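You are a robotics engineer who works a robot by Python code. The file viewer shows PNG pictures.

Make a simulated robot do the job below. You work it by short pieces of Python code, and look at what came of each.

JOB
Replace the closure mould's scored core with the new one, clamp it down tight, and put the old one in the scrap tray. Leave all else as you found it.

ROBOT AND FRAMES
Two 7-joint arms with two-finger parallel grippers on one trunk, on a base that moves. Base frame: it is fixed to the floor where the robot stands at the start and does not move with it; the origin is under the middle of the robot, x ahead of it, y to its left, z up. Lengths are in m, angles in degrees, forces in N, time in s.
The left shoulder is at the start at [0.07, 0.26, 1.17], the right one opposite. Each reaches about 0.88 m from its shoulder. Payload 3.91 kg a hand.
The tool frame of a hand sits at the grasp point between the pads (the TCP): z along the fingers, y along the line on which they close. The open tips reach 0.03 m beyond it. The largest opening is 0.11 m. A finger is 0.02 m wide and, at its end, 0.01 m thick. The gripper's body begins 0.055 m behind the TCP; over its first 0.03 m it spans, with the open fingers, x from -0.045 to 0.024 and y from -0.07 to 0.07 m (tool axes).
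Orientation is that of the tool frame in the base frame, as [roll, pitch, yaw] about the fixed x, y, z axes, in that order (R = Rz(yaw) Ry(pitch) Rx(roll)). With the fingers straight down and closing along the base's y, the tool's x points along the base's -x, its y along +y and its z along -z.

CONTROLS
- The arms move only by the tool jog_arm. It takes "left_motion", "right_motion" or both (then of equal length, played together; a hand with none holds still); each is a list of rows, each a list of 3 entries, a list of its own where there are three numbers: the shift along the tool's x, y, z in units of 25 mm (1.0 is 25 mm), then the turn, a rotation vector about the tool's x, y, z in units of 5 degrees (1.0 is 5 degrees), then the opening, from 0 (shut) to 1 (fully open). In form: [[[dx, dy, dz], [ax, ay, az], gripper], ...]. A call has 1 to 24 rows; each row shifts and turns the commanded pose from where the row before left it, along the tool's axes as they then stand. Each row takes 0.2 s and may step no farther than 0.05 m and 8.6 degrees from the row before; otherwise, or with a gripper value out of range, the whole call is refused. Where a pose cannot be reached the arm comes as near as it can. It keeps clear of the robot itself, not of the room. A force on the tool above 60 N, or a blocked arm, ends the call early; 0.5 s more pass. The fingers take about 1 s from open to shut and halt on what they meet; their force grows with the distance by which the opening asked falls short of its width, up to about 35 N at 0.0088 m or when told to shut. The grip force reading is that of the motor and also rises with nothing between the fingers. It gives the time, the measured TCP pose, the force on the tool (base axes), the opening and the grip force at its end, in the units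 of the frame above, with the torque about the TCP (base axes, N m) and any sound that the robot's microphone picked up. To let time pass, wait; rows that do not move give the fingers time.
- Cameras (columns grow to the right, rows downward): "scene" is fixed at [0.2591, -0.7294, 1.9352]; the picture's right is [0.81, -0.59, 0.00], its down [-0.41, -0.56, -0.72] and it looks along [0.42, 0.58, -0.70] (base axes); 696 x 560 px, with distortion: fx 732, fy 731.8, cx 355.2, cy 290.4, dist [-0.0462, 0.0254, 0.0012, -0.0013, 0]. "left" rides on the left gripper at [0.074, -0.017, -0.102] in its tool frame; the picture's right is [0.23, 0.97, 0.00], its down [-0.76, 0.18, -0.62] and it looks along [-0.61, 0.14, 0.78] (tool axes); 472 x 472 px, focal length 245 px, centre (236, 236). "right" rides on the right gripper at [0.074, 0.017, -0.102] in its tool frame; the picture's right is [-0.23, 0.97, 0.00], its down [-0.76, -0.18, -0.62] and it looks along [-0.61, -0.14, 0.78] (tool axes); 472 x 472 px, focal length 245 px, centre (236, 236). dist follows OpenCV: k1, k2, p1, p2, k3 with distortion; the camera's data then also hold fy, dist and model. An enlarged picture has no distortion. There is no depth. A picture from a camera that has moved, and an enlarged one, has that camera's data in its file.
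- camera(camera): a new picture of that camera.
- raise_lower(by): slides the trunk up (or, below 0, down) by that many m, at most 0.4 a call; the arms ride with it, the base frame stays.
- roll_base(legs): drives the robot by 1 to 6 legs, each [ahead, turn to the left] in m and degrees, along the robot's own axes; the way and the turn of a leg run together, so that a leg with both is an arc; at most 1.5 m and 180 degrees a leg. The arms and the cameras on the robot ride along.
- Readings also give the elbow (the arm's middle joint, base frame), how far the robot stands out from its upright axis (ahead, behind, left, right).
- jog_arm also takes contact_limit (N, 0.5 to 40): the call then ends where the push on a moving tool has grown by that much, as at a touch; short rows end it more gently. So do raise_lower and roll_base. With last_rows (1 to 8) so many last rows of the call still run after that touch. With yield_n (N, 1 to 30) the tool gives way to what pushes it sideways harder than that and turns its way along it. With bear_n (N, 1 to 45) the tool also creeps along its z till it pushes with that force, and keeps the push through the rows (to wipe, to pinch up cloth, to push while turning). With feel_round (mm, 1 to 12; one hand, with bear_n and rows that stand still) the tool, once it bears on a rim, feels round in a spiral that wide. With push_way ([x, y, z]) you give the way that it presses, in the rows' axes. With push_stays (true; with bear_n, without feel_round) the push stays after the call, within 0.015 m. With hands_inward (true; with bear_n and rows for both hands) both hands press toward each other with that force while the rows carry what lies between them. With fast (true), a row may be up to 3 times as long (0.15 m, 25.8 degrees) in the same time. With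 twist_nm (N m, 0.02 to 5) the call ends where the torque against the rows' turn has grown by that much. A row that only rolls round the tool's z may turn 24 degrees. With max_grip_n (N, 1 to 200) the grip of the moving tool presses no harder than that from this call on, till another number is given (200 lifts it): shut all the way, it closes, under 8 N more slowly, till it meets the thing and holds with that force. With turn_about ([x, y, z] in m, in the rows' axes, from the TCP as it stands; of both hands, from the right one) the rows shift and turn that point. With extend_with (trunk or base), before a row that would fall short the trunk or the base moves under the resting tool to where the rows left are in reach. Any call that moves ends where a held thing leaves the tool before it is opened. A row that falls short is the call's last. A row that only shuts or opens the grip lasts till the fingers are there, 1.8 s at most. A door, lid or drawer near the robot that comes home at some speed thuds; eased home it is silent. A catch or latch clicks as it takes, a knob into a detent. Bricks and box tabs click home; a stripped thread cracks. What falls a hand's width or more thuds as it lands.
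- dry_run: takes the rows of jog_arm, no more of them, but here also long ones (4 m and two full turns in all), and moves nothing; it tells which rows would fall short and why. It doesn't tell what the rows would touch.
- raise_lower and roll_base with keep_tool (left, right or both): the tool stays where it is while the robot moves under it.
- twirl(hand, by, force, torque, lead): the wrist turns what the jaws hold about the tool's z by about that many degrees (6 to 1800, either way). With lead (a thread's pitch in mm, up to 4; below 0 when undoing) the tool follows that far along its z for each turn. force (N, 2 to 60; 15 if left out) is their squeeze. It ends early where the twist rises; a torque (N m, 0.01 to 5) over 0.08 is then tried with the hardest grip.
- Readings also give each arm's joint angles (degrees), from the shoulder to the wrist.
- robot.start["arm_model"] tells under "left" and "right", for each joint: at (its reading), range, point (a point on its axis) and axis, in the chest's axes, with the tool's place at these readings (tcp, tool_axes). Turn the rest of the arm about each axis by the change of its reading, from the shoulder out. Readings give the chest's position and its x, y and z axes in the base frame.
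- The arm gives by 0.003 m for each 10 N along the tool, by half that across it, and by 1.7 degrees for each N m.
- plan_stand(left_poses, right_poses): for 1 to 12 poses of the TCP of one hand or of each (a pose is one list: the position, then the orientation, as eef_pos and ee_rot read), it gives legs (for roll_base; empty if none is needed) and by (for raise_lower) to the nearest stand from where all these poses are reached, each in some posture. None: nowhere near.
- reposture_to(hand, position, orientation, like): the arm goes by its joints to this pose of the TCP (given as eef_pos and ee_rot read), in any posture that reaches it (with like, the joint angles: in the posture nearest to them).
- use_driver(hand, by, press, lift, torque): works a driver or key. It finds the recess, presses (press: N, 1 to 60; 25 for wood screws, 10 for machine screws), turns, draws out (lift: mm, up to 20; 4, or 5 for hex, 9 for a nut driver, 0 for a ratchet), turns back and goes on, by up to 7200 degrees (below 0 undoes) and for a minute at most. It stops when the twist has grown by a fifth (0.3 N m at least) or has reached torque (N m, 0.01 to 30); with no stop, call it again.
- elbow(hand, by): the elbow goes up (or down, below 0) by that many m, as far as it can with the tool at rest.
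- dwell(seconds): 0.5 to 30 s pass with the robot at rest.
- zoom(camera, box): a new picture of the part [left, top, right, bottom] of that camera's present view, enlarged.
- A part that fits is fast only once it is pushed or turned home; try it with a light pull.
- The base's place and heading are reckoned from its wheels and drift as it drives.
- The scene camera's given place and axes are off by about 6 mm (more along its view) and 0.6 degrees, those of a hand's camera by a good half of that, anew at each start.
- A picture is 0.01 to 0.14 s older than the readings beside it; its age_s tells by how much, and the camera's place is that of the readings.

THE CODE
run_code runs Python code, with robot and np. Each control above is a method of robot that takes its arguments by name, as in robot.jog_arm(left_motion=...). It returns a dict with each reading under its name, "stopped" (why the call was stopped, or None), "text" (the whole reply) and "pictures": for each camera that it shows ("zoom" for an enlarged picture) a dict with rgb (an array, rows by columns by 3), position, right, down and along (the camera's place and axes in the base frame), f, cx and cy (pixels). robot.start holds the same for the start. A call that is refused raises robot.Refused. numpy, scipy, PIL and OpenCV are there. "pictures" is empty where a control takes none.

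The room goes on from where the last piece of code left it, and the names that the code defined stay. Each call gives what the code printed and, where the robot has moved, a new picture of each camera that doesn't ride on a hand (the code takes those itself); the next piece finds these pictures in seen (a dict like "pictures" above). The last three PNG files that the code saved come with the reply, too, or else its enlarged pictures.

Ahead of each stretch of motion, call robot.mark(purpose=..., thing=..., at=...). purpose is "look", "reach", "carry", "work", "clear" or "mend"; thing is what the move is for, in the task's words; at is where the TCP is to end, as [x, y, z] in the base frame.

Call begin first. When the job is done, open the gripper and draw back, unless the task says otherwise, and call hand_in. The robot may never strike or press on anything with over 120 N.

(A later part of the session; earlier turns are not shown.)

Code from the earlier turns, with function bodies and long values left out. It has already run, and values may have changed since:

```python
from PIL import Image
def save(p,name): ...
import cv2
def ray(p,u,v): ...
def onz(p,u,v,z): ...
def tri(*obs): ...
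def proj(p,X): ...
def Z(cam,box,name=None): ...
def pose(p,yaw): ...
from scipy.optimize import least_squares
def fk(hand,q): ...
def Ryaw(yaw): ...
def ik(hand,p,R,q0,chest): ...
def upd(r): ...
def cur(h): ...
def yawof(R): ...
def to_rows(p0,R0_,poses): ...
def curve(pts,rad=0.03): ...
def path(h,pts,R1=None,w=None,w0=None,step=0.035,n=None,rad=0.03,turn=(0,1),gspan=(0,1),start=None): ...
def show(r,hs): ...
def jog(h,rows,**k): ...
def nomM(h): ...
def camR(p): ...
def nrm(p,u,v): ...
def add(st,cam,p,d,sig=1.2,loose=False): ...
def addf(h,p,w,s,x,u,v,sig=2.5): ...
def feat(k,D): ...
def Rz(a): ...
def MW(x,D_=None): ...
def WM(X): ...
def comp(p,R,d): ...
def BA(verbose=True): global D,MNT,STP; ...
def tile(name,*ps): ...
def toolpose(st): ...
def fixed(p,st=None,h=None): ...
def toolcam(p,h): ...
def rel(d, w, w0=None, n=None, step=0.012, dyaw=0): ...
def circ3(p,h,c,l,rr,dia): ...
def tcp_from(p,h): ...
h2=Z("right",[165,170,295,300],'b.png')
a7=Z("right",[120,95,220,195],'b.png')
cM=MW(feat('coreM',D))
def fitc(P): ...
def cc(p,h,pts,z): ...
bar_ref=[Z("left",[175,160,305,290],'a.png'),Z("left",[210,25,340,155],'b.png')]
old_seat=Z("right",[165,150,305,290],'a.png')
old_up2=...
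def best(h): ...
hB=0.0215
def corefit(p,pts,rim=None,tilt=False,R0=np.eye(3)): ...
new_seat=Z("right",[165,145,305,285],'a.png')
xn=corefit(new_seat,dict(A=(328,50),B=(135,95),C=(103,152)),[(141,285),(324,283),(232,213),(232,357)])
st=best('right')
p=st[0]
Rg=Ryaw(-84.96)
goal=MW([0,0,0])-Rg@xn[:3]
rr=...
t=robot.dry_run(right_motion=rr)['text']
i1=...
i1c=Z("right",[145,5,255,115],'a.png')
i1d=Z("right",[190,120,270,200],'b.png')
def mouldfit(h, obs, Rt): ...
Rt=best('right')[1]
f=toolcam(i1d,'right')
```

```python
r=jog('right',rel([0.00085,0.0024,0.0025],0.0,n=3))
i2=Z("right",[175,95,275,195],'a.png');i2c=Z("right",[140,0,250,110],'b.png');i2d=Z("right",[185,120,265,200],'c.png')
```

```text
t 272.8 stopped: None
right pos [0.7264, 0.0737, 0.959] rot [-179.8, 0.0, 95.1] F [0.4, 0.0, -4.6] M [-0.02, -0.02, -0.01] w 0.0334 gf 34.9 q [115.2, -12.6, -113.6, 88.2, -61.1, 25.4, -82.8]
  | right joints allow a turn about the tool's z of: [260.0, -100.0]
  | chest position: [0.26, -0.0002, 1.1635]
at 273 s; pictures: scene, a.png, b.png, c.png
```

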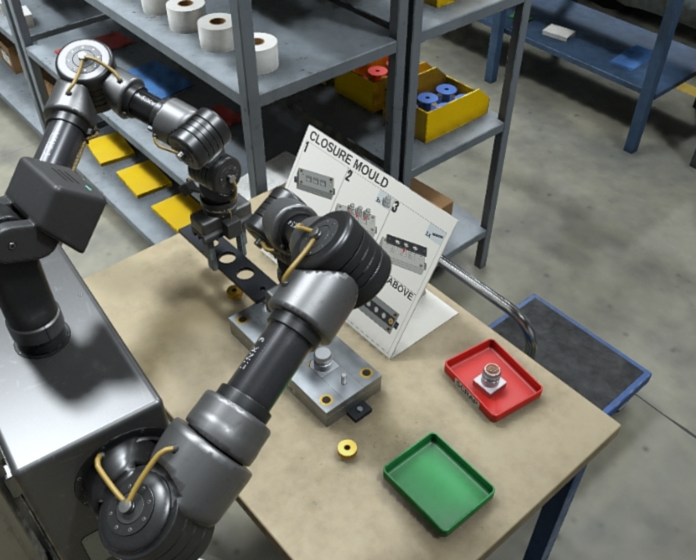

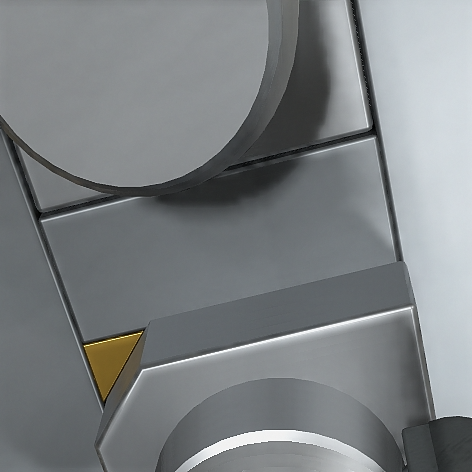

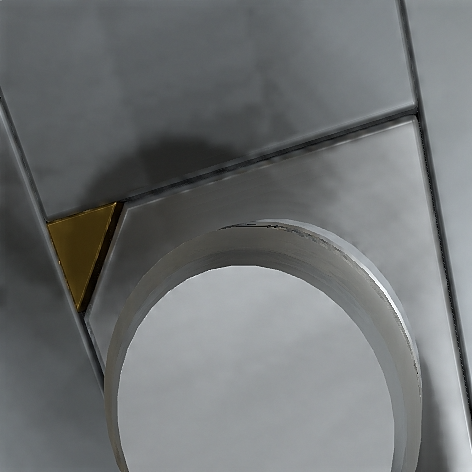

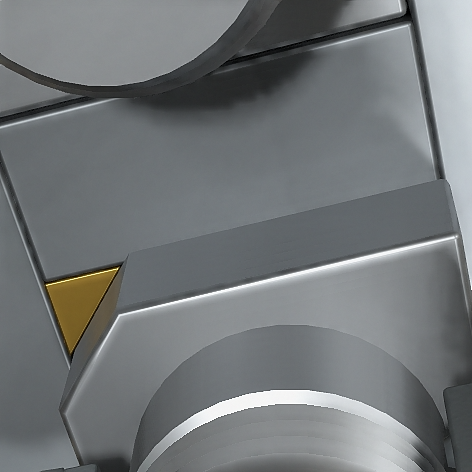

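```python
Rt=best('right')[1]
mouldfit('right',[(i2,dict(pFL=(81,343),pFR_L=(38,219),pBR_L=(377,133))),(i2c,dict(pFL_L=(46,222),pBL_L=(418,107))),(i2d,dict(pFL=(43,282),pBR_L=(411,18)))],Rt)
print(tcp_from(i2,'right')[0],tcp_from(i1,'right')[0])
for q in ([115.5,-12.0,-113.2,89.6,-61.2,25.1,-82.2],[115.2,-12.6,-113.6,88.2,-61.1,25.4,-82.8],[109.6,-11.2,-108.8,87.7,-68.2,19.9,-85.6],[113.6,-10.9,-106.3,87.2,-70.3,24.1,-86.3],[114.0,-10.9,-106.4,86.9,-70.1,24.7,-86.5]): print(fk('right',q)[0])
```

```text
mould centre mm [-3.52 -1.33 56.92] yaw about tool z -0.01 res [ 0.5  0.2 -1.5 -0.9 -0.2 -0.3 -0.5  1.1  0.5  0.  -0.1 -0.5  1.   0.3]
[0.7279 0.0729 0.9586] [0.7254 0.0701 0.9617]
[ 0.4638  0.0693 -0.202 ]
[ 0.4674  0.0727 -0.2039]
[ 0.4666  0.0678 -0.2204]
[ 0.4657  0.0698 -0.1813]
[ 0.4666  0.0703 -0.1783]
at 273 s; pictures: none, as the robot has not moved
```

```python
r=jog('right',rel([-0.0009,-0.0005,0.0008],0.0,n=2))
i3=Z("right",[175,95,275,195],'a.png');i3c=Z("right",[140,0,250,110],'b.png')
```

```text
t 273.3 stopped: None
right pos [0.7278, 0.0715, 0.9593] rot [-179.9, 0.0, 95.1] F [0.0, -0.7, -4.4] M [0.02, 0.04, -0.03] w 0.0334 gf 34.6 q [115.2, -12.5, -113.6, 88.4, -61.0, 25.2, -82.8]
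  | right joints allow a turn about the tool's z of: [260.0, -100.0]
  | chest position: [0.26, -0.0003, 1.1635]
at 273 s; pictures: scene, a.png, b.png
```

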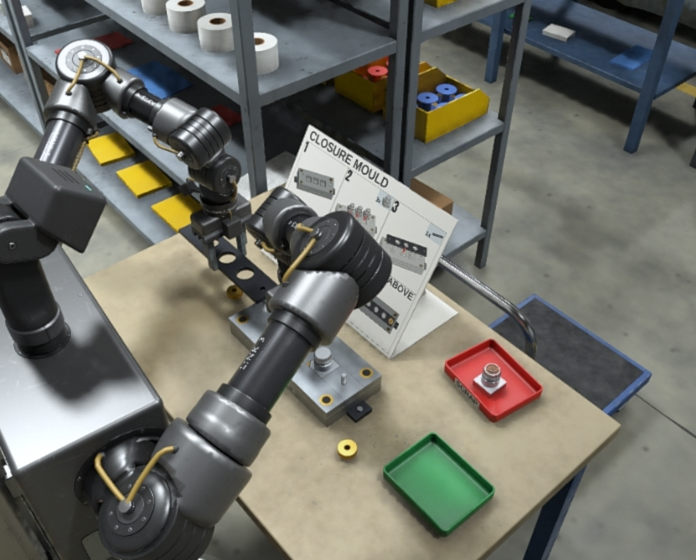

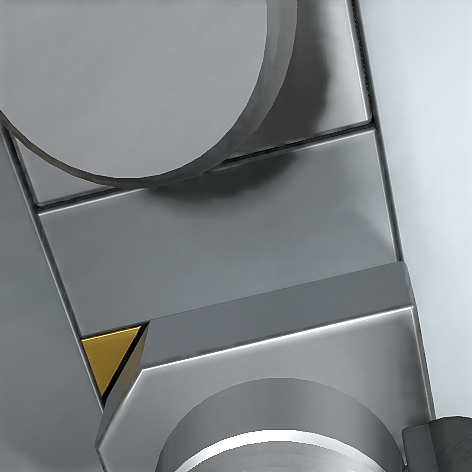

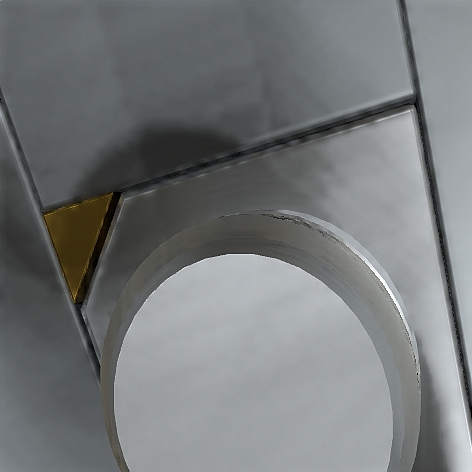

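```python
Rt=best('right')[1]
mouldfit('right',[(i3,dict(pFL=(79,338),pFR_L=(35,212),pBR_L=(376,126))),(i3c,dict(pFL_L=(42,212),pBL_L=(417,97)))],Rt);
```

```text
mould centre mm [-2.63 -1.34 56.61] yaw about tool z 0.07 res [ 0.1 -0.2 -1.2 -0.4  0.1 -0.1  0.1  1.2  0.7 -0.5]
at 273 s; pictures: none, as the robot has not moved
```

```python
r=jog('right',rel([-0.0011,-0.0010,0.0008],0.0,n=2))
i4=Z("right",[175,95,275,195],'a.png');i4c=Z("right",[140,0,250,110],'b.png')
```

```text
t 274.1 stopped: None
right pos [0.7271, 0.0697, 0.9573] rot [-179.8, 0.0, 95.1] F [-0.2, 0.4, -4.8] M [0.0, 0.05, 0.0] w 0.0334 gf 34.7 q [115.2, -12.2, -113.5, 89.0, -61.0, 25.0, -82.6]
  | right joints allow a turn about the tool's z of: [260.0, -100.0]
  | chest position: [0.2599, -0.0003, 1.1635]
at 274 s; pictures: scene, a.png, b.png
```

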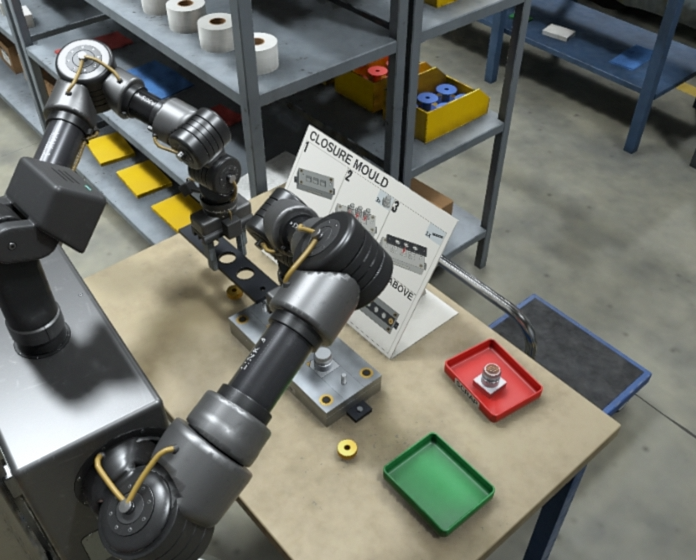

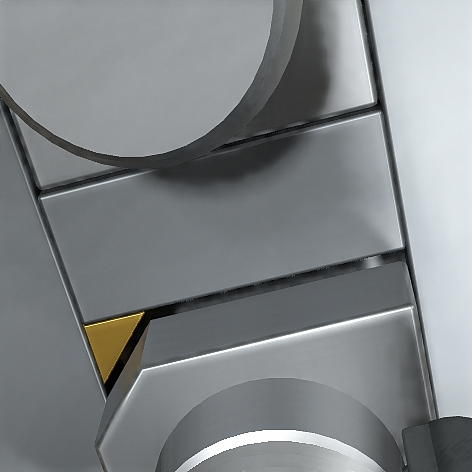

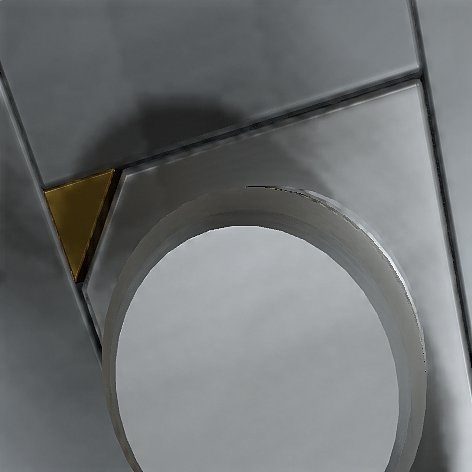

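```python
Rt=best('right')[1]
c,_=mouldfit('right',[(i4,dict(pFL=(82,324),pBL=(407,249),pFR_L=(38,197),pBR_L=(384,109))),(i4c,dict(pFL_L=(43,189),pBL_L=(423,71)))],Rt)
d=c[:2]-np.array([-0.00135,-0.0002]);print(d)
if np.abs(d).max()<0.0009:
    rows=[[[d[0]/.025,d[1]/.025,0.04],[0,0,0],0.0]]+[[[0,0,0.06],[0,0,0],0.0]]*13
    r=jog('right',rows,contact_limit=10)
    i5=Z("right",[165,145,305,285],'a.png');print(tcp_from(i5,'right')[0])
```

```text
mould centre mm [-0.77 -0.13 55.96] yaw about tool z 0.04 res [ 0.3  0.8  0.1 -0.4 -1.4 -0.8 -0.7 -0.4  0.1  1.4  1.5 -0.6]
[0.0006 0.0001]
t 277.1 stopped: None
right pos [0.7261, 0.0708, 0.9415] rot [-179.8, 0.1, 95.0] F [1.1, -0.3, 3.7] M [-0.2, 0.07, 0.04] w 0.0334 gf 34.6 q [113.3, -12.9, -114.6, 88.4, -60.5, 23.6, -82.7]
  | right joints allow a turn about the tool's z of: [260.0, -100.0]
  | chest position: [0.2593, -0.0004, 1.1637]
[0.7263 0.0707 0.9415]
at 277 s; pictures: scene, a.png
```

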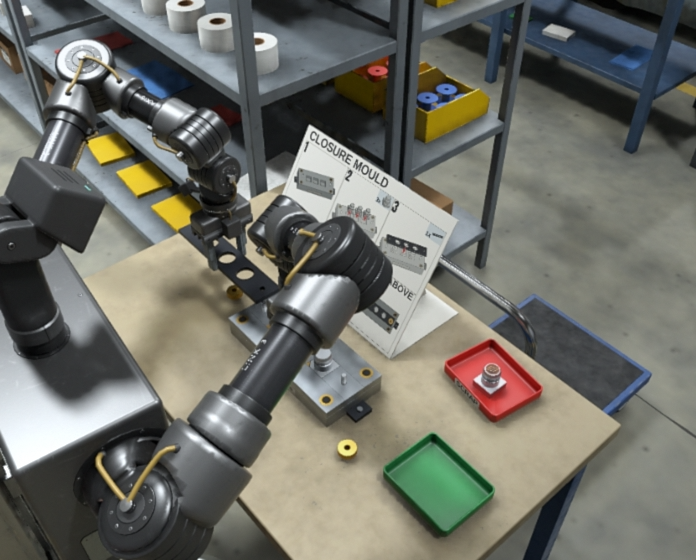

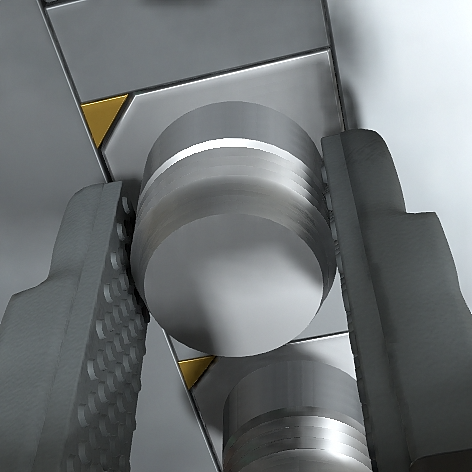

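```python
robot.mark(purpose="carry",thing="clamp bar, back over the cores and studs",at=[float(cM[0]),float(cM[1]),0.934])
st=best('right');p=st[0]
rr=[[[0,0,-0.04],[0,0,0],0.048/0.11],[[0,0,0],[0,0,0],0.048/0.11]]
st2=(p+[0,0,-0.002],st[1])
rr+=path('right',[p+[0,0,0.055],[0.675,-0.151,0.995],[0.675,-0.151,0.93]],Ryaw(-70),w=0.05,w0=0.048,n=17,rad=[0.025,0.04],turn=(0.2,0.8),start=st2)
rl=[[[0,0,0],[0,0,0],0.0]]*5+path(None,[[-0.24,0,0],[-0.24,0,0.009]],np.eye(3),w=0.0,n=14,rad=0.02,start=(np.zeros(3),np.eye(3)))
t=robot.dry_run(left_motion=rl,right_motion=rr)['text'];print(t)
if 'every row' in t:
    r=upd(robot.jog_arm(left_motion=rl,right_motion=rr));show(r,['left','right'])
    L11=robot.camera(camera="left")['pictures']['left'];print(tcp_from(L11,'left')[0])
    R11=robot.camera(camera="right")['pictures']['right'];tile('LR.png',L11,R11)
    bh=[Z("left",[175,160,305,290],'a.png'),Z("left",[210,25,340,155],'b.png')]
```

```text
every row is in reach
t 282.1 stopped: None
left pos [0.7244, 0.0697, 0.9727] rot [180.0, 0.0, 95.0] F [1.0, -0.6, -10.7] M [0.0, 0.02, -0.01] w 0.058 gf 34.7 q [115.0, 9.5, -110.6, 109.2, -66.7, 18.1, 104.1]
right pos [0.6766, -0.1494, 0.9289] rot [179.4, 0.0, 110.0] F [0.2, -0.5, -0.1] M [-0.02, 0.01, -0.03] w 0.0483 gf 0.0 q [115.7, 18.8, -119.8, 126.9, -59.1, 7.1, -96.3]
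  | left joints allow a turn about the tool's z of: [280.0, -70.0]
  | right joints allow a turn about the tool's z of: [270.0, -70.0]
  | chest position: [0.2596, -0.0009, 1.1639]
[0.7253 0.0709 0.9729]
at 282 s; pictures: scene, LR.png, a.png, b.png
```

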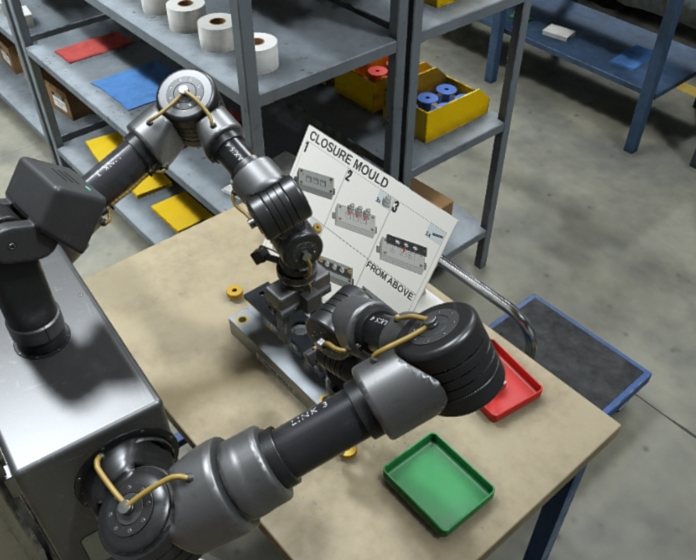

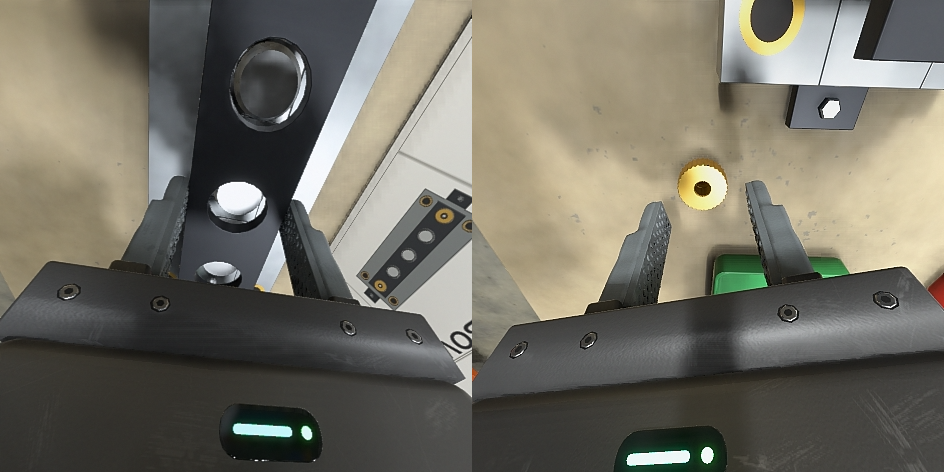

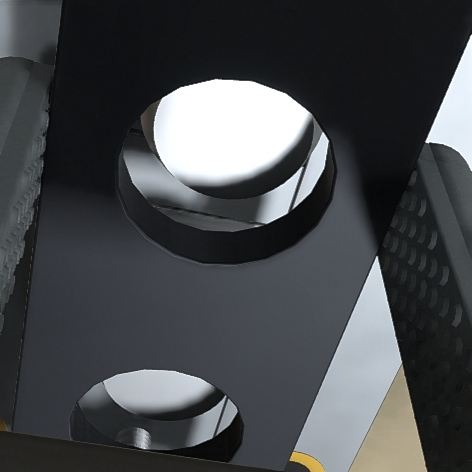

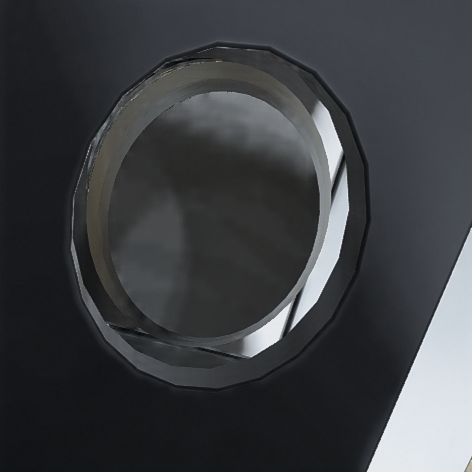

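```python
def tc(p,h,pts,z):
    f=toolcam(p,h);c,rad=fitc([onz(f,u,v,z) for u,v in pts]);return np.round(np.r_[c,z,2*rad]*1e3,2)
def tcd(p,h,pts,dia):
    from scipy.optimize import brentq
    z=brentq(lambda z:tc(p,h,pts,z)[3]-dia*1e3,-0.03,0.25,xtol=1e-5);return tc(p,h,pts,z)
print('holeL',tc(bh[1],'left',[(69,232),(369,198),(232,44),(205,389)],0.0226))
print('coreL',tc(bh[1],'left',[(107,225),(320,207),(222,91),(205,338)],0.0387))
print('coreL seated ref',tc(bar_ref[1],'left',[(106,268),(392,245),(260,95),(237,419)],0.0005))
print('holeM',tc(bh[0],'left',[(117,172),(338,172),(228,79),(228,264)],0.0226))
print('coreM',tc(bh[0],'left',[(154,118),(314,122),(234,187),(180,168),(290,167)],0.0387))
print('holeR',tc(bh[0],'left',[(69,425),(243,428),(158,369),(95,381),(222,389)],0.0226))
print('coreR',tc(bh[0],'left',[(104,380),(219,390),(163,415),(125,404),(200,406)],0.0387))
nh=Z("right",[190,145,270,225],'a.png')
```

```text
holeL [62.01  0.23 22.6  35.17]
coreL [61.37  1.65 38.7  28.24]
coreL seated ref [61.79  0.81  0.5  28.24]
holeM [-0.12  0.49 22.6  35.21]
coreM [ 2.03  1.38 38.7  27.88]
holeR [-61.95   0.06  22.6   35.41]
coreR [-61.68   0.66  38.7   26.32]
at 282 s; pictures: a.png
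```

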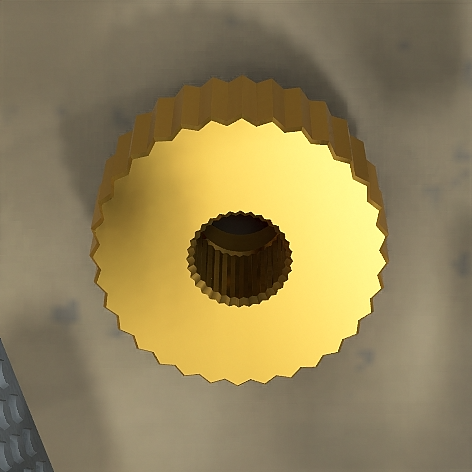

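```python
print('nut',tcd(nh,'right',[(91,255),(387,258),(243,118),(238,386)],0.0338))
rows=[[[0,0.0004/.025,0.08],[0,0,0],0.0],[[0,0.0004/.025,0.12],[0,0,0],0.0]]+[[[0,0,0.12],[0,0,0],0.0]]*10+[[[0,0,0.07],[0,0,0],0.0]]*5
r=jog('left',rows,contact_limit=14)
L12=robot.camera(camera="left")['pictures']['left'];print(tcp_from(L12,'left')[0])
R12=robot.camera(camera="right")['pictures']['right'];tile('LR.png',L12,R12)
bs=[Z("left",[175,160,305,290],'a.png'),Z("left",[210,25,340,155],'b.png')]
```

```text
nut [-0.45 -2.74 54.05 33.8 ]
t 286.0 stopped: None
left pos [0.7255, 0.0697, 0.9348] rot [180.0, -0.1, 95.1] F [0.0, -0.6, -1.4] M [0.04, 0.23, 0.13] w 0.058 gf 34.9 q [110.9, 8.6, -113.2, 108.2, -65.0, 13.7, 103.5]
  | left joints allow a turn about the tool's z of: [280.0, -70.0]
  | chest position: [0.2586, -0.0002, 1.164]
[0.7279 0.0697 0.9338]
at 286 s; pictures: scene, LR.png, a.png, b.png
```

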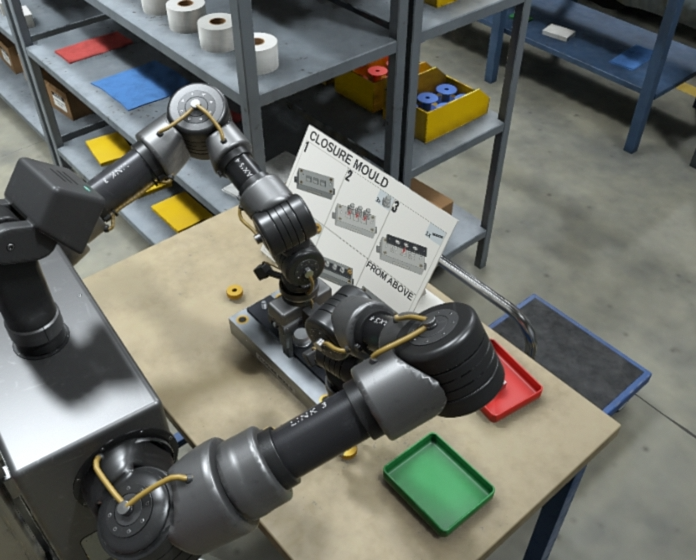

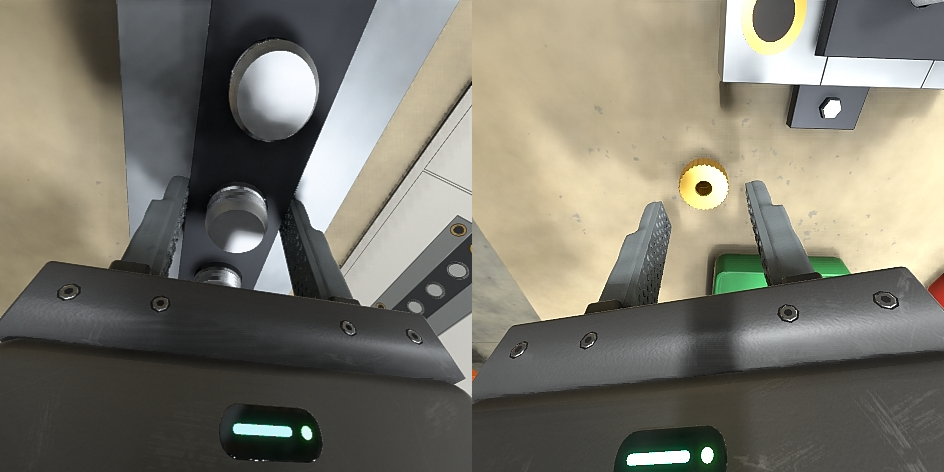

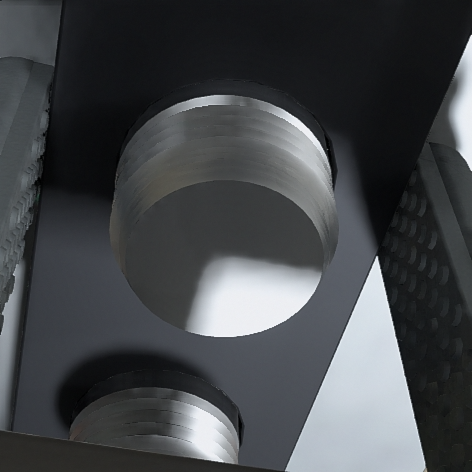

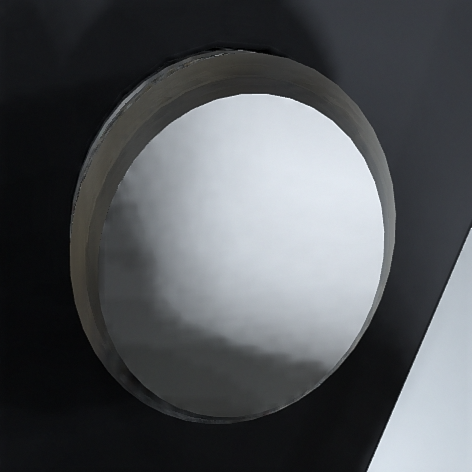

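```python
def nutpts(p):
    a=p['rgb'].astype(int);m=((a[...,0]-a[...,2])>75).astype(np.uint8);return m
nh2=Z("right",[190,145,270,225])
g=lambda p:cv2.cvtColor(p['rgb'],cv2.COLOR_RGB2GRAY)
res=cv2.matchTemplate(g(nh2),g(nh)[60:400,80:400],cv2.TM_CCOEFF_NORMED);_,mv,_,ml=cv2.minMaxLoc(res);du,dv=ml[0]-80,ml[1]-60;print(du,dv,mv)
o=tcd(nh2,'right',[(u+du,v+dv) for u,v in [(91,255),(387,258),(243,118),(238,386)]],0.0338)/1e3;print(o)
robot.mark(purpose="reach",thing="the two thumb nuts on the table",at=[0.675,-0.15,0.894])
st=best('left');p=st[0]
rl=[[[0,0,-0.02],[0,0,0],0.068/0.11],[[0,0,0],[0,0,0],0.068/0.11]]+path('left',[p+[0,0,0.05],[0.708,0.2995,0.99],[0.708,0.2995,0.93]],Ryaw(-70),w=0.05,w0=0.068,n=16,rad=[0.02,0.035],turn=(0.3,0.8),gspan=(0.3,0.7),start=st)
rr=[[[0,0,0],[0,0,0],0.048/0.11]]*6+rel([o[0],o[1],0.035],0.044,0.048,n=7)+[[[0,0,0],[0,0,0],0.044/0.11]]+[[[0,0,0],[0,0,0],0.0]]*4
t=robot.dry_run(left_motion=rl,right_motion=rr)['text'];print(t)
if 'every row' in t:
    r=upd(robot.jog_arm(left_motion=rl,right_motion=rr));show(r,['left','right'])
    L13=robot.camera(camera="left")['pictures']['left'];print(tcp_from(L13,'left')[0])
    R13=robot.camera(camera="right")['pictures']['right'];tile('LR.png',L13,R13)
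    h4=Z("right",[165,170,295,300],'a.png');nhl=Z("left",[197,142,277,222],'b.png')
```

```text
7 -2 0.9904419779777527
[-0.0005 -0.0019  0.0543  0.0338]
every row is in reach
t 291.6 stopped: None
left pos [0.706, 0.3014, 0.9268] rot [-180.0, 0.0, 110.0] F [0.1, -0.9, 0.6] M [-0.01, 0.0, 0.02] w 0.0519 gf 0.1 q [115.0, 42.7, -121.8, 122.5, -68.5, 7.8, 96.2]
right pos [0.6748, -0.1514, 0.8935] rot [179.3, 0.0, 110.0] F [0.4, -0.6, 3.4] M [-0.01, 0.0, 0.03] w 0.0333 gf 35.2 q [110.9, 18.3, -121.7, 125.9, -58.6, 1.9, -97.3]
  | left joints allow a turn about the tool's z of: [270.0, -70.0]
  | right joints allow a turn about the tool's z of: [270.0, -70.0]
  | chest position: [0.2586, 0.0, 1.1639]
[0.7079 0.301  0.9267]
at 292 s; pictures: scene, LR.png, a.png, b.png
```

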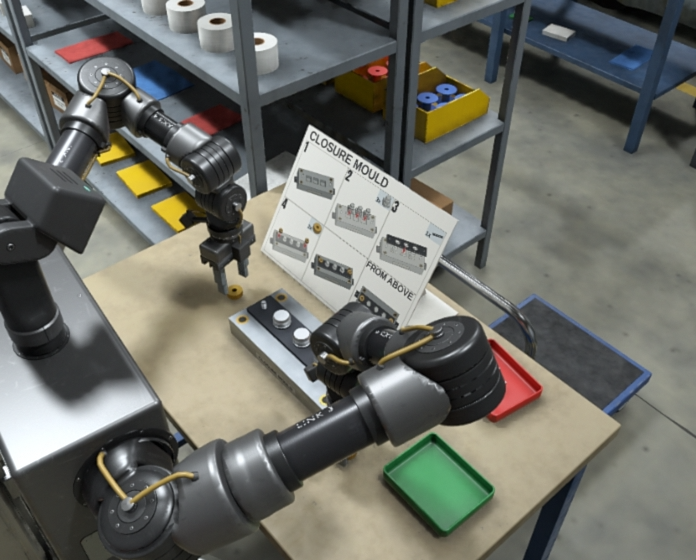

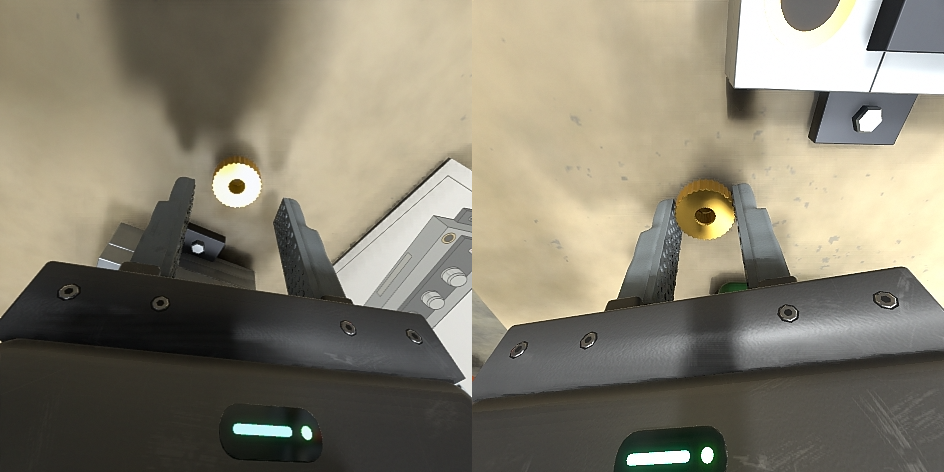

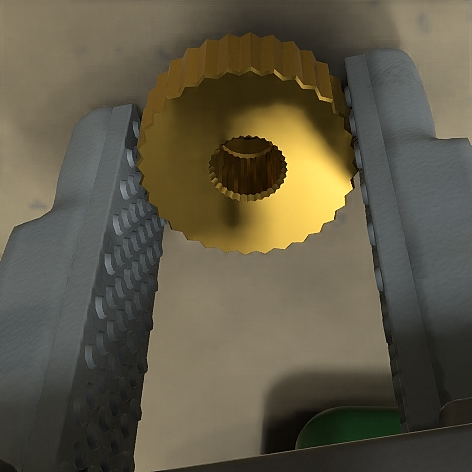

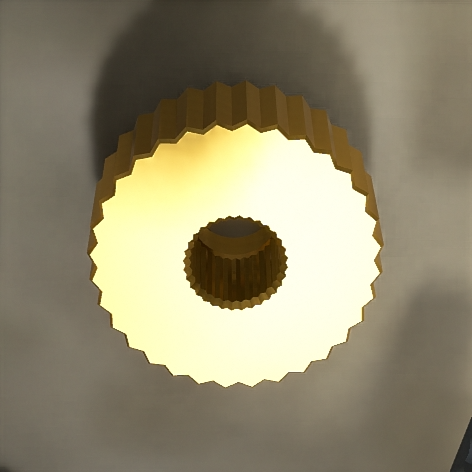

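```python
nr=tcd(h4,'right',[(137,162),(356,162),(248,70),(248,254)],0.0338)/1e3;print('right nut in hand',nr)
o=tcd(nhl,'left',[(89,257),(383,254),(238,124),(234,388)],0.0338)/1e3;print('left nut',o)
sR=MW([0,-D['N'],0.0243]);sL=MW([0,D['N'],0.0243]);print(sR,sL)
robot.mark(purpose="carry",thing="right thumb nut, onto its stud",at=[float(sR[0]),float(sR[1]),0.958])
st=best('right');p=st[0];Rg=Ryaw(-15)
goal=sR-Rg@np.array([nr[0],nr[1],0.0365])
rr=path('right',[p+[0,0,0.09],[goal[0],goal[1],0.992],goal+[0,0,0.007]],Rg,w=0.0,n=13,rad=[0.04,0.02],turn=(0.2,0.85),start=st)
rl=rel([o[0],o[1],0.033],0.044,0.05,n=7)+[[[0,0,0],[0,0,0],0.044/0.11]]+[[[0,0,0],[0,0,0],0.0]]*5
if max(np.linalg.norm(x[1]) for x in rr)*5>8.5:
    rr=path('right',[p+[0,0,0.09],[goal[0],goal[1],0.992],goal+[0,0,0.007]],Rg,w=0.0,n=13,rad=[0.04,0.02],turn=(0.1,0.9),start=st)
t=robot.dry_run(left_motion=rl,right_motion=rr)['text'];print(t)
if 'every row' in t:
    r=upd(robot.jog_arm(left_motion=rl,right_motion=rr));show(r,['left','right'])
    R14=robot.camera(camera="right")['pictures']['right'];save(R14,'R14.png');print(tcp_from(R14,'right')[0],goal)
    g4=Z("left",[180,170,310,300]);h5=Z("right",[165,170,295,300]);tile('a.png',g4,h5)
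    j1=Z("right",[130,85,240,195]);j2=Z("right",[265,105,375,215]);tile('b.png',j1,j2)
```

```text
right nut in hand [-0.0002 -0.0008  0.0193  0.0338]
left nut [-0.0011  0.0006  0.0526  0.0338]
[ 0.7371 -0.0499  0.9265] [0.716  0.189  0.9265]
every row is in reach
t 295.0 stopped: None
left pos [0.7072, 0.2989, 0.8942] rot [-180.0, -0.1, 109.9] F [-0.4, -0.6, 0.6] M [0.0, -0.02, -0.01] w 0.0322 gf 35.1 q [110.3, 42.2, -122.6, 121.0, -66.6, 3.5, 95.2]
right pos [0.7353, -0.0506, 0.9692] rot [-179.9, -0.1, 165.1] F [-0.6, -0.2, -0.3] M [-0.01, 0.0, 0.01] w 0.0333 gf 34.8 q [118.7, 4.1, -118.1, 104.9, -58.1, 21.4, -155.5]
  | left joints allow a turn about the tool's z of: [270.0, -70.0]
  | right joints allow a turn about the tool's z of: [330.0, -20.0]
  | chest position: [0.2588, 0.0, 1.1642]
[ 0.7359 -0.049   0.9687] [ 0.7372 -0.0491  0.963 ]
at 295 s; pictures: scene, R14.png, a.png, b.png
```

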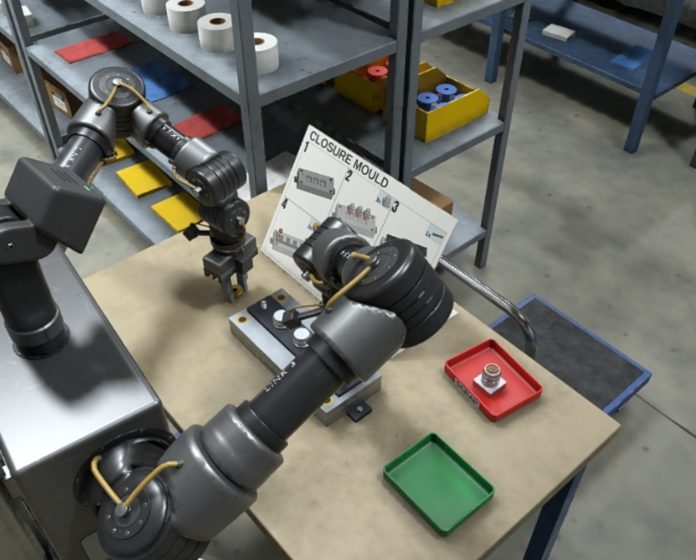

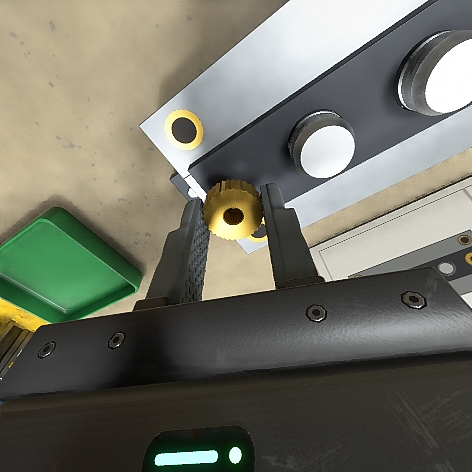

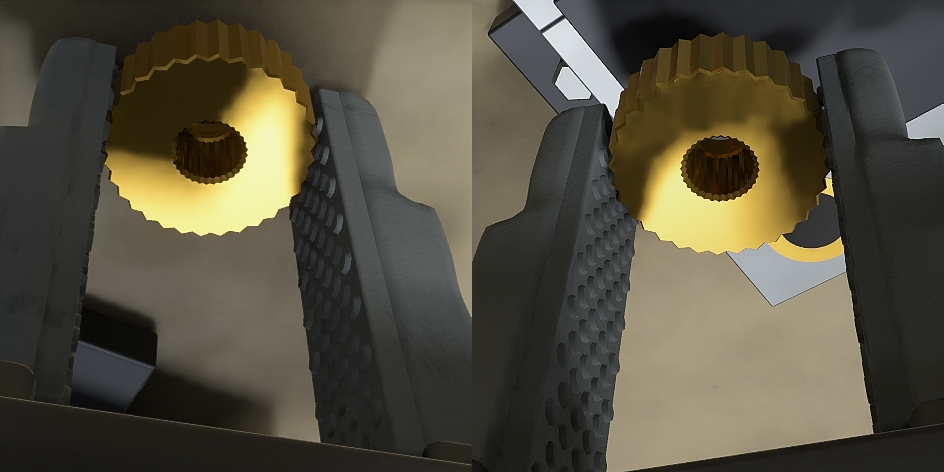

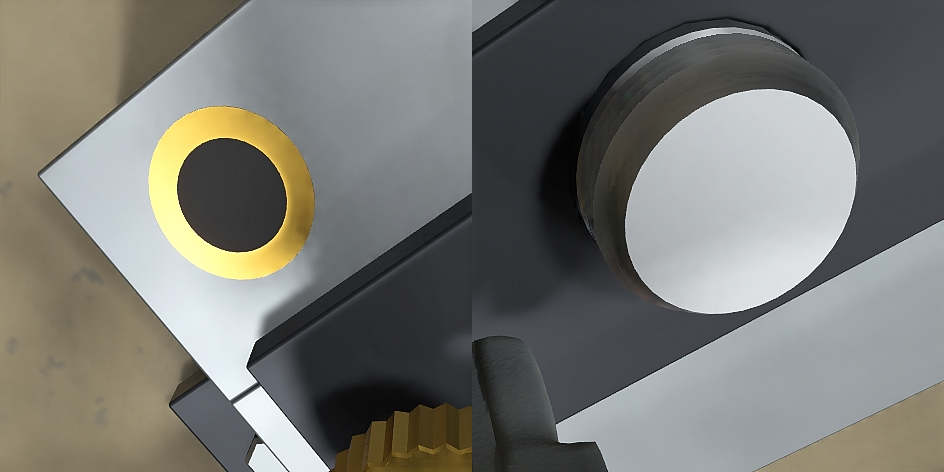

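```python
Rt=best('right')[1]
c,Rm=mouldfit('right',[(j1,dict(cFR=(39,175),bFR=(232,197))),(h5,dict(cBR=(301,306)))],Rt)
s=c+Rm@np.array([0,-D['N'],0.0243]);print('stud',s*1e3,'coreR pred',(c+Rm@feat('coreR',D))*1e3)
print(tcd(j2,'right',[(153,222),(385,180),(298,89),(246,314)],0.0282))
# reference: where the stud was by the same measure when the nut came off
c0,Rm0=mouldfit('right',[(a7,dict(cFR=(42,222),bFR=(255,219))),(h2,dict(cBR=(338,324)))],tcp_from(a7,'right')[1])
print('ref stud',(c0+Rm0@np.array([0,-D['N'],0.0243]))*1e3,'ref nut',tcd(h2,'right',[(141,174),(360,172),(251,81),(251,264)],0.0338))
```

```text
mould centre mm [ 39.56 113.23  66.29] yaw about tool z 69.9 res [-0.2  0.7  0.4 -0.8 -0.3  0.1]
stud [-1.6532  0.5979 42.1178] coreR pred [18.313  55.1394 34.3777]
[17.44 55.53 34.56 28.2 ]
mould centre mm [ 55.   106.21  56.47] yaw about tool z 62.39 res [ 0.1  1.4  0.2 -1.6 -0.5  0.4]
ref stud [-0.4718 -0.2439 32.8096] ref nut [-1.43 -0.45 18.1  33.8 ]
at 295 s; pictures: none, as the robot has not moved
```

```python
def track(p0,p1,uv,half=22,search=70):
    a,b=g(p0).astype(np.float32),g(p1).astype(np.float32)
    n=nrm(p0,*uv);u1,v1=n[0]*p1['f']+p1['cx'],n[1]*p1['f']+p1['cy']
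    T_=cv2.getRectSubPix(a,(2*half+1,2*half+1),(float(uv[0]),float(uv[1])));W=cv2.getRectSubPix(b,(2*(half+search)+1,)*2,(float(u1),float(v1)))
    m=cv2.matchTemplate(W,T_,cv2.TM_CCOEFF_NORMED);_,mv,_,ml=cv2.minMaxLoc(m)
    if mv<0.8: print('weak match',mv)
    return (u1+ml[0]-search,v1+ml[1]-search)
def studR():
    k1=Z("right",[130,85,240,195]);k2=Z("right",[165,170,295,300]);tile('a.png',k1,k2)
    c,Rm=mouldfit('right',[(k1,dict(cFR=track(j1,k1,(39,175)),bFR=track(j1,k1,(232,197),95))),(k2,dict(cBR=track(h5,k2,(301,306))))],best('right')[1])
    s=c+Rm@np.array([0,-D['N'],0.0243]);print('stud',s*1e3);return s
r=jog('right',rel([-0.0008,0.0005,0.003],0.0,n=3))
s=studR()
```

```text
t 296.0 stopped: None
right pos [0.7367, -0.0482, 0.965] rot [-179.9, -0.1, 165.1] F [0.2, 0.0, -1.2] M [-0.02, -0.01, 0.0] w 0.0333 gf 34.9 q [118.3, 3.9, -118.3, 104.6, -58.0, 21.1, -155.6]
  | right joints allow a turn about the tool's z of: [330.0, -20.0]
  | chest position: [0.2589, 0.0001, 1.1642]
mould centre mm [ 40.53 111.96  62.84] yaw about tool z 69.86 res [-0.7  0.7  0.9 -0.5 -0.3 -0.2]
stud [-0.7387 -0.6541 38.6906]
at 296 s; pictures: scene, a.png
```

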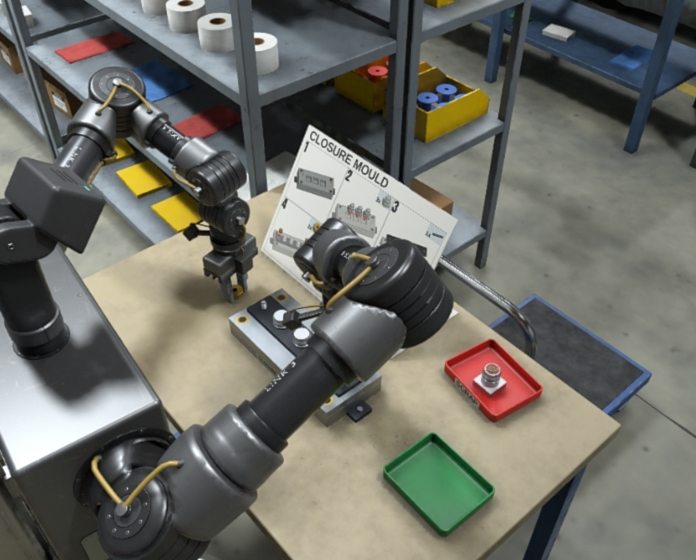

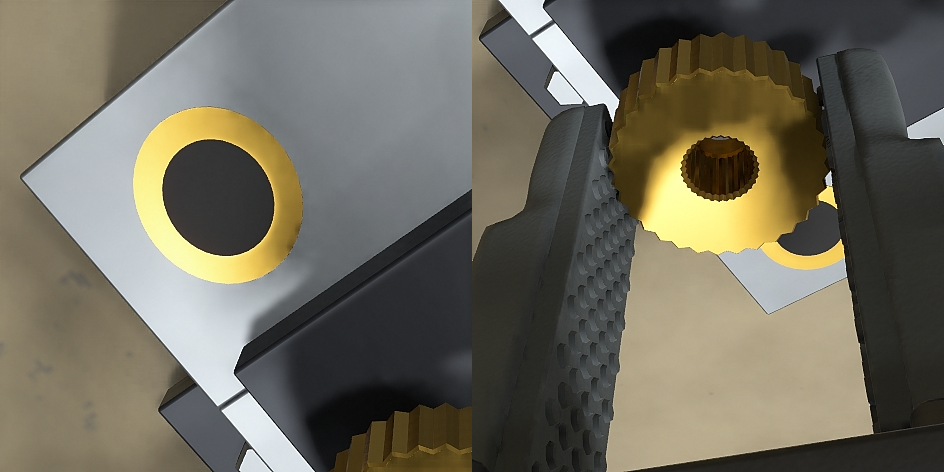

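```python
r=jog('right',[[[-0.0006/.025,0,0.04],[0,0,0],0.0]]+[[[0,0,0.06],[0,0,0],0.0]]*8,contact_limit=5)
s=studR()
```

```text
t 297.8 stopped: stopped in row 7 (right hand): the force on the tool changed by as much as was asked; the commanded pose now lies on the row's line, as far along as the tool got
right pos [0.7369, -0.0481, 0.9607] rot [-179.9, 0.0, 165.1] F [0.4, -1.4, -0.6] M [0.02, -0.06, -0.02] w 0.0333 gf 35.5 q [117.8, 3.7, -118.5, 104.3, -57.9, 20.6, -155.7]
  | right joints allow a turn about the tool's z of: [330.0, -20.0]
  | chest position: [0.2589, -0.0001, 1.1641]
  | stopped in row 7 (right hand): the force on the tool changed by as much as was asked; the commanded pose now lies on the row's line, as far along as the tool got
mould centre mm [ 41.7  111.4   58.41] yaw about tool z 69.81 res [-1.6  0.6  1.8 -0.2 -0.4 -0.7]
stud [ 0.2782 -1.1603 34.2638]
at 298 s; pictures: scene, a.png
```

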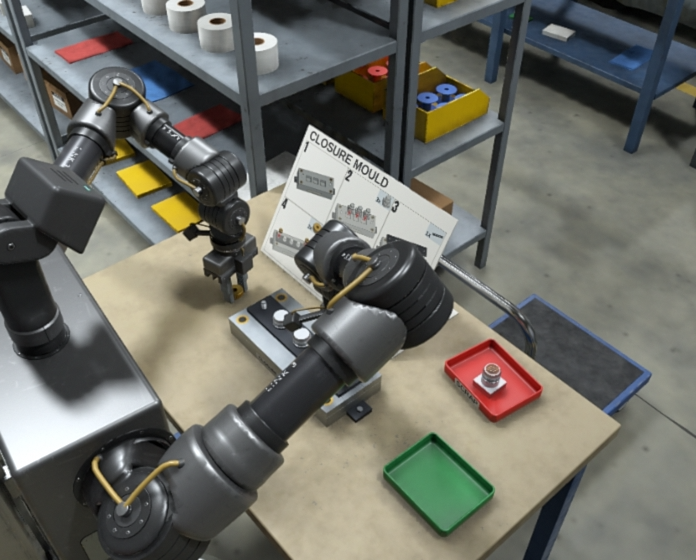

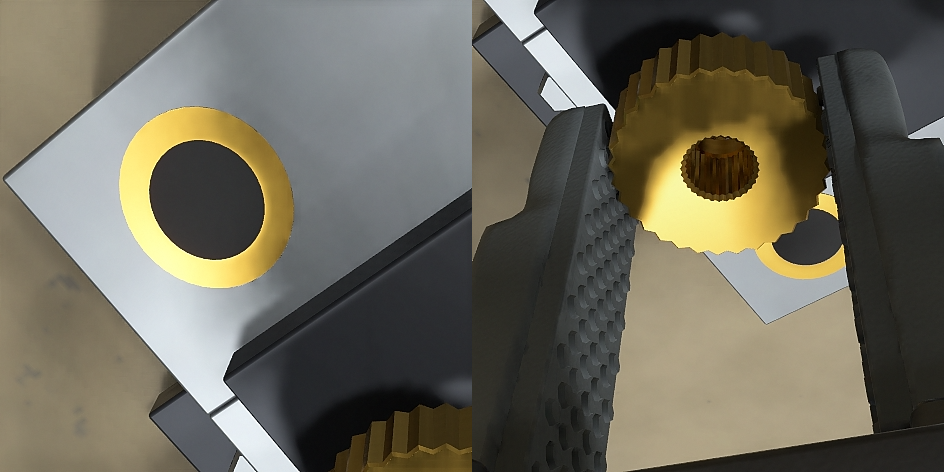

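```python
robot.mark(purpose="work",thing="right thumb nut: screw it down",at=[float(sR[0]),float(sR[1]),0.949])
rows=[[[0,0,0],[0,0,a/5],0.0] for a in [6,14]+[20]*13+[14,6]]
try:
    r=jog('right',rows,bear_n=4,twist_nm=0.35,turn_about=[0,-0.0004,0])
except robot.Refused as e:
    print('refused',e)
    r=jog('right',rows,bear_n=4,twist_nm=0.35)
R15=robot.camera(camera="right")['pictures']['right'];print(tcp_from(R15,'right')[0]);h6=Z("right",[165,170,295,300]);tile('a.png',R15,h6)
```

```text
t 301.7 stopped: None
right pos [0.738, -0.0468, 0.9527] rot [179.9, 0.1, -135.2] F [2.4, 1.0, -0.3] M [0.03, -0.08, 0.02] w 0.0333 gf 34.2 q [101.3, 7.8, -94.8, 100.7, -84.7, 10.3, 138.1]
  | right joints allow a turn about the tool's z of: [30.0, -320.0]
  | chest position: [0.2591, 0.0001, 1.1642]
[ 0.7381 -0.0481  0.9548]
at 302 s; pictures: scene, a.png
```

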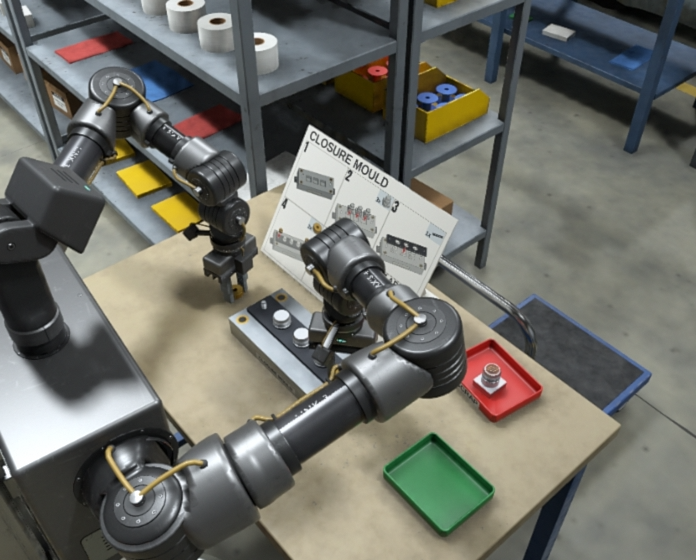

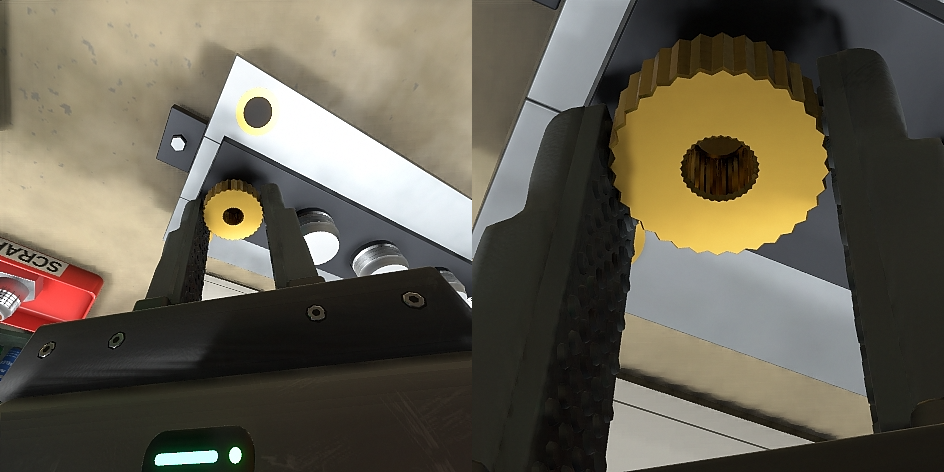

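```python
k3=Z("right",[195,45,305,155],'a.png');k4=Z("right",[195,176,275,256])
a=np.clip((k4['rgb']/255.)**0.5*255,0,255).astype(np.uint8);Image.fromarray(a).resize((944,944),Image.BICUBIC).save('b.png')
print(r['text'])
```

```text
time_s: 301.7
left_eef_pos: [0.7073, 0.2992, 0.8942]
left_ee_rot: [-180.0, -0.1, 110.0]
left_ft_force: [-1.0, 1.2, 0.7]
left_moment: [0.02, 0.0, 0.02]
left_grip_width: 0.0322
left_finger_force: 35.1
left_joint angles: [110.3, 42.2, -122.6, 121.0, -66.7, 3.6, 95.3]
left_elbow: [0.6184, 0.4936, 1.2531]
right_eef_pos: [0.738, -0.0468, 0.9527]
right_ee_rot: [179.9, 0.1, -135.2]
right_ft_force: [2.4, 1.0, -0.3]
right_moment: [0.03, -0.08, 0.02]
right_grip_width: 0.0333
right_finger_force: 34.2
right_joint angles: [101.3, 7.8, -94.8, 100.7, -84.7, 10.3, 138.1]
right_elbow: [0.7005, -0.2798, 1.2367]
right joints allow a turn about the tool's z of: [30.0, -320.0]
trunk travel left (down, up): [-0.674, 0.266]
robot x, y, heading: [0.2595, -0.0023, -0.1]
stands out: [0.536, 0.284, 0.574, 0.337]
chest position: [0.2591, 0.0001, 1.1642]
chest axes: [[1.0, -0.001, -0.0004], [0.001, 1.0, -0.0003], [0.0004, 0.0003, 1.0]]
at 302 s; pictures: a.png, b.png
```

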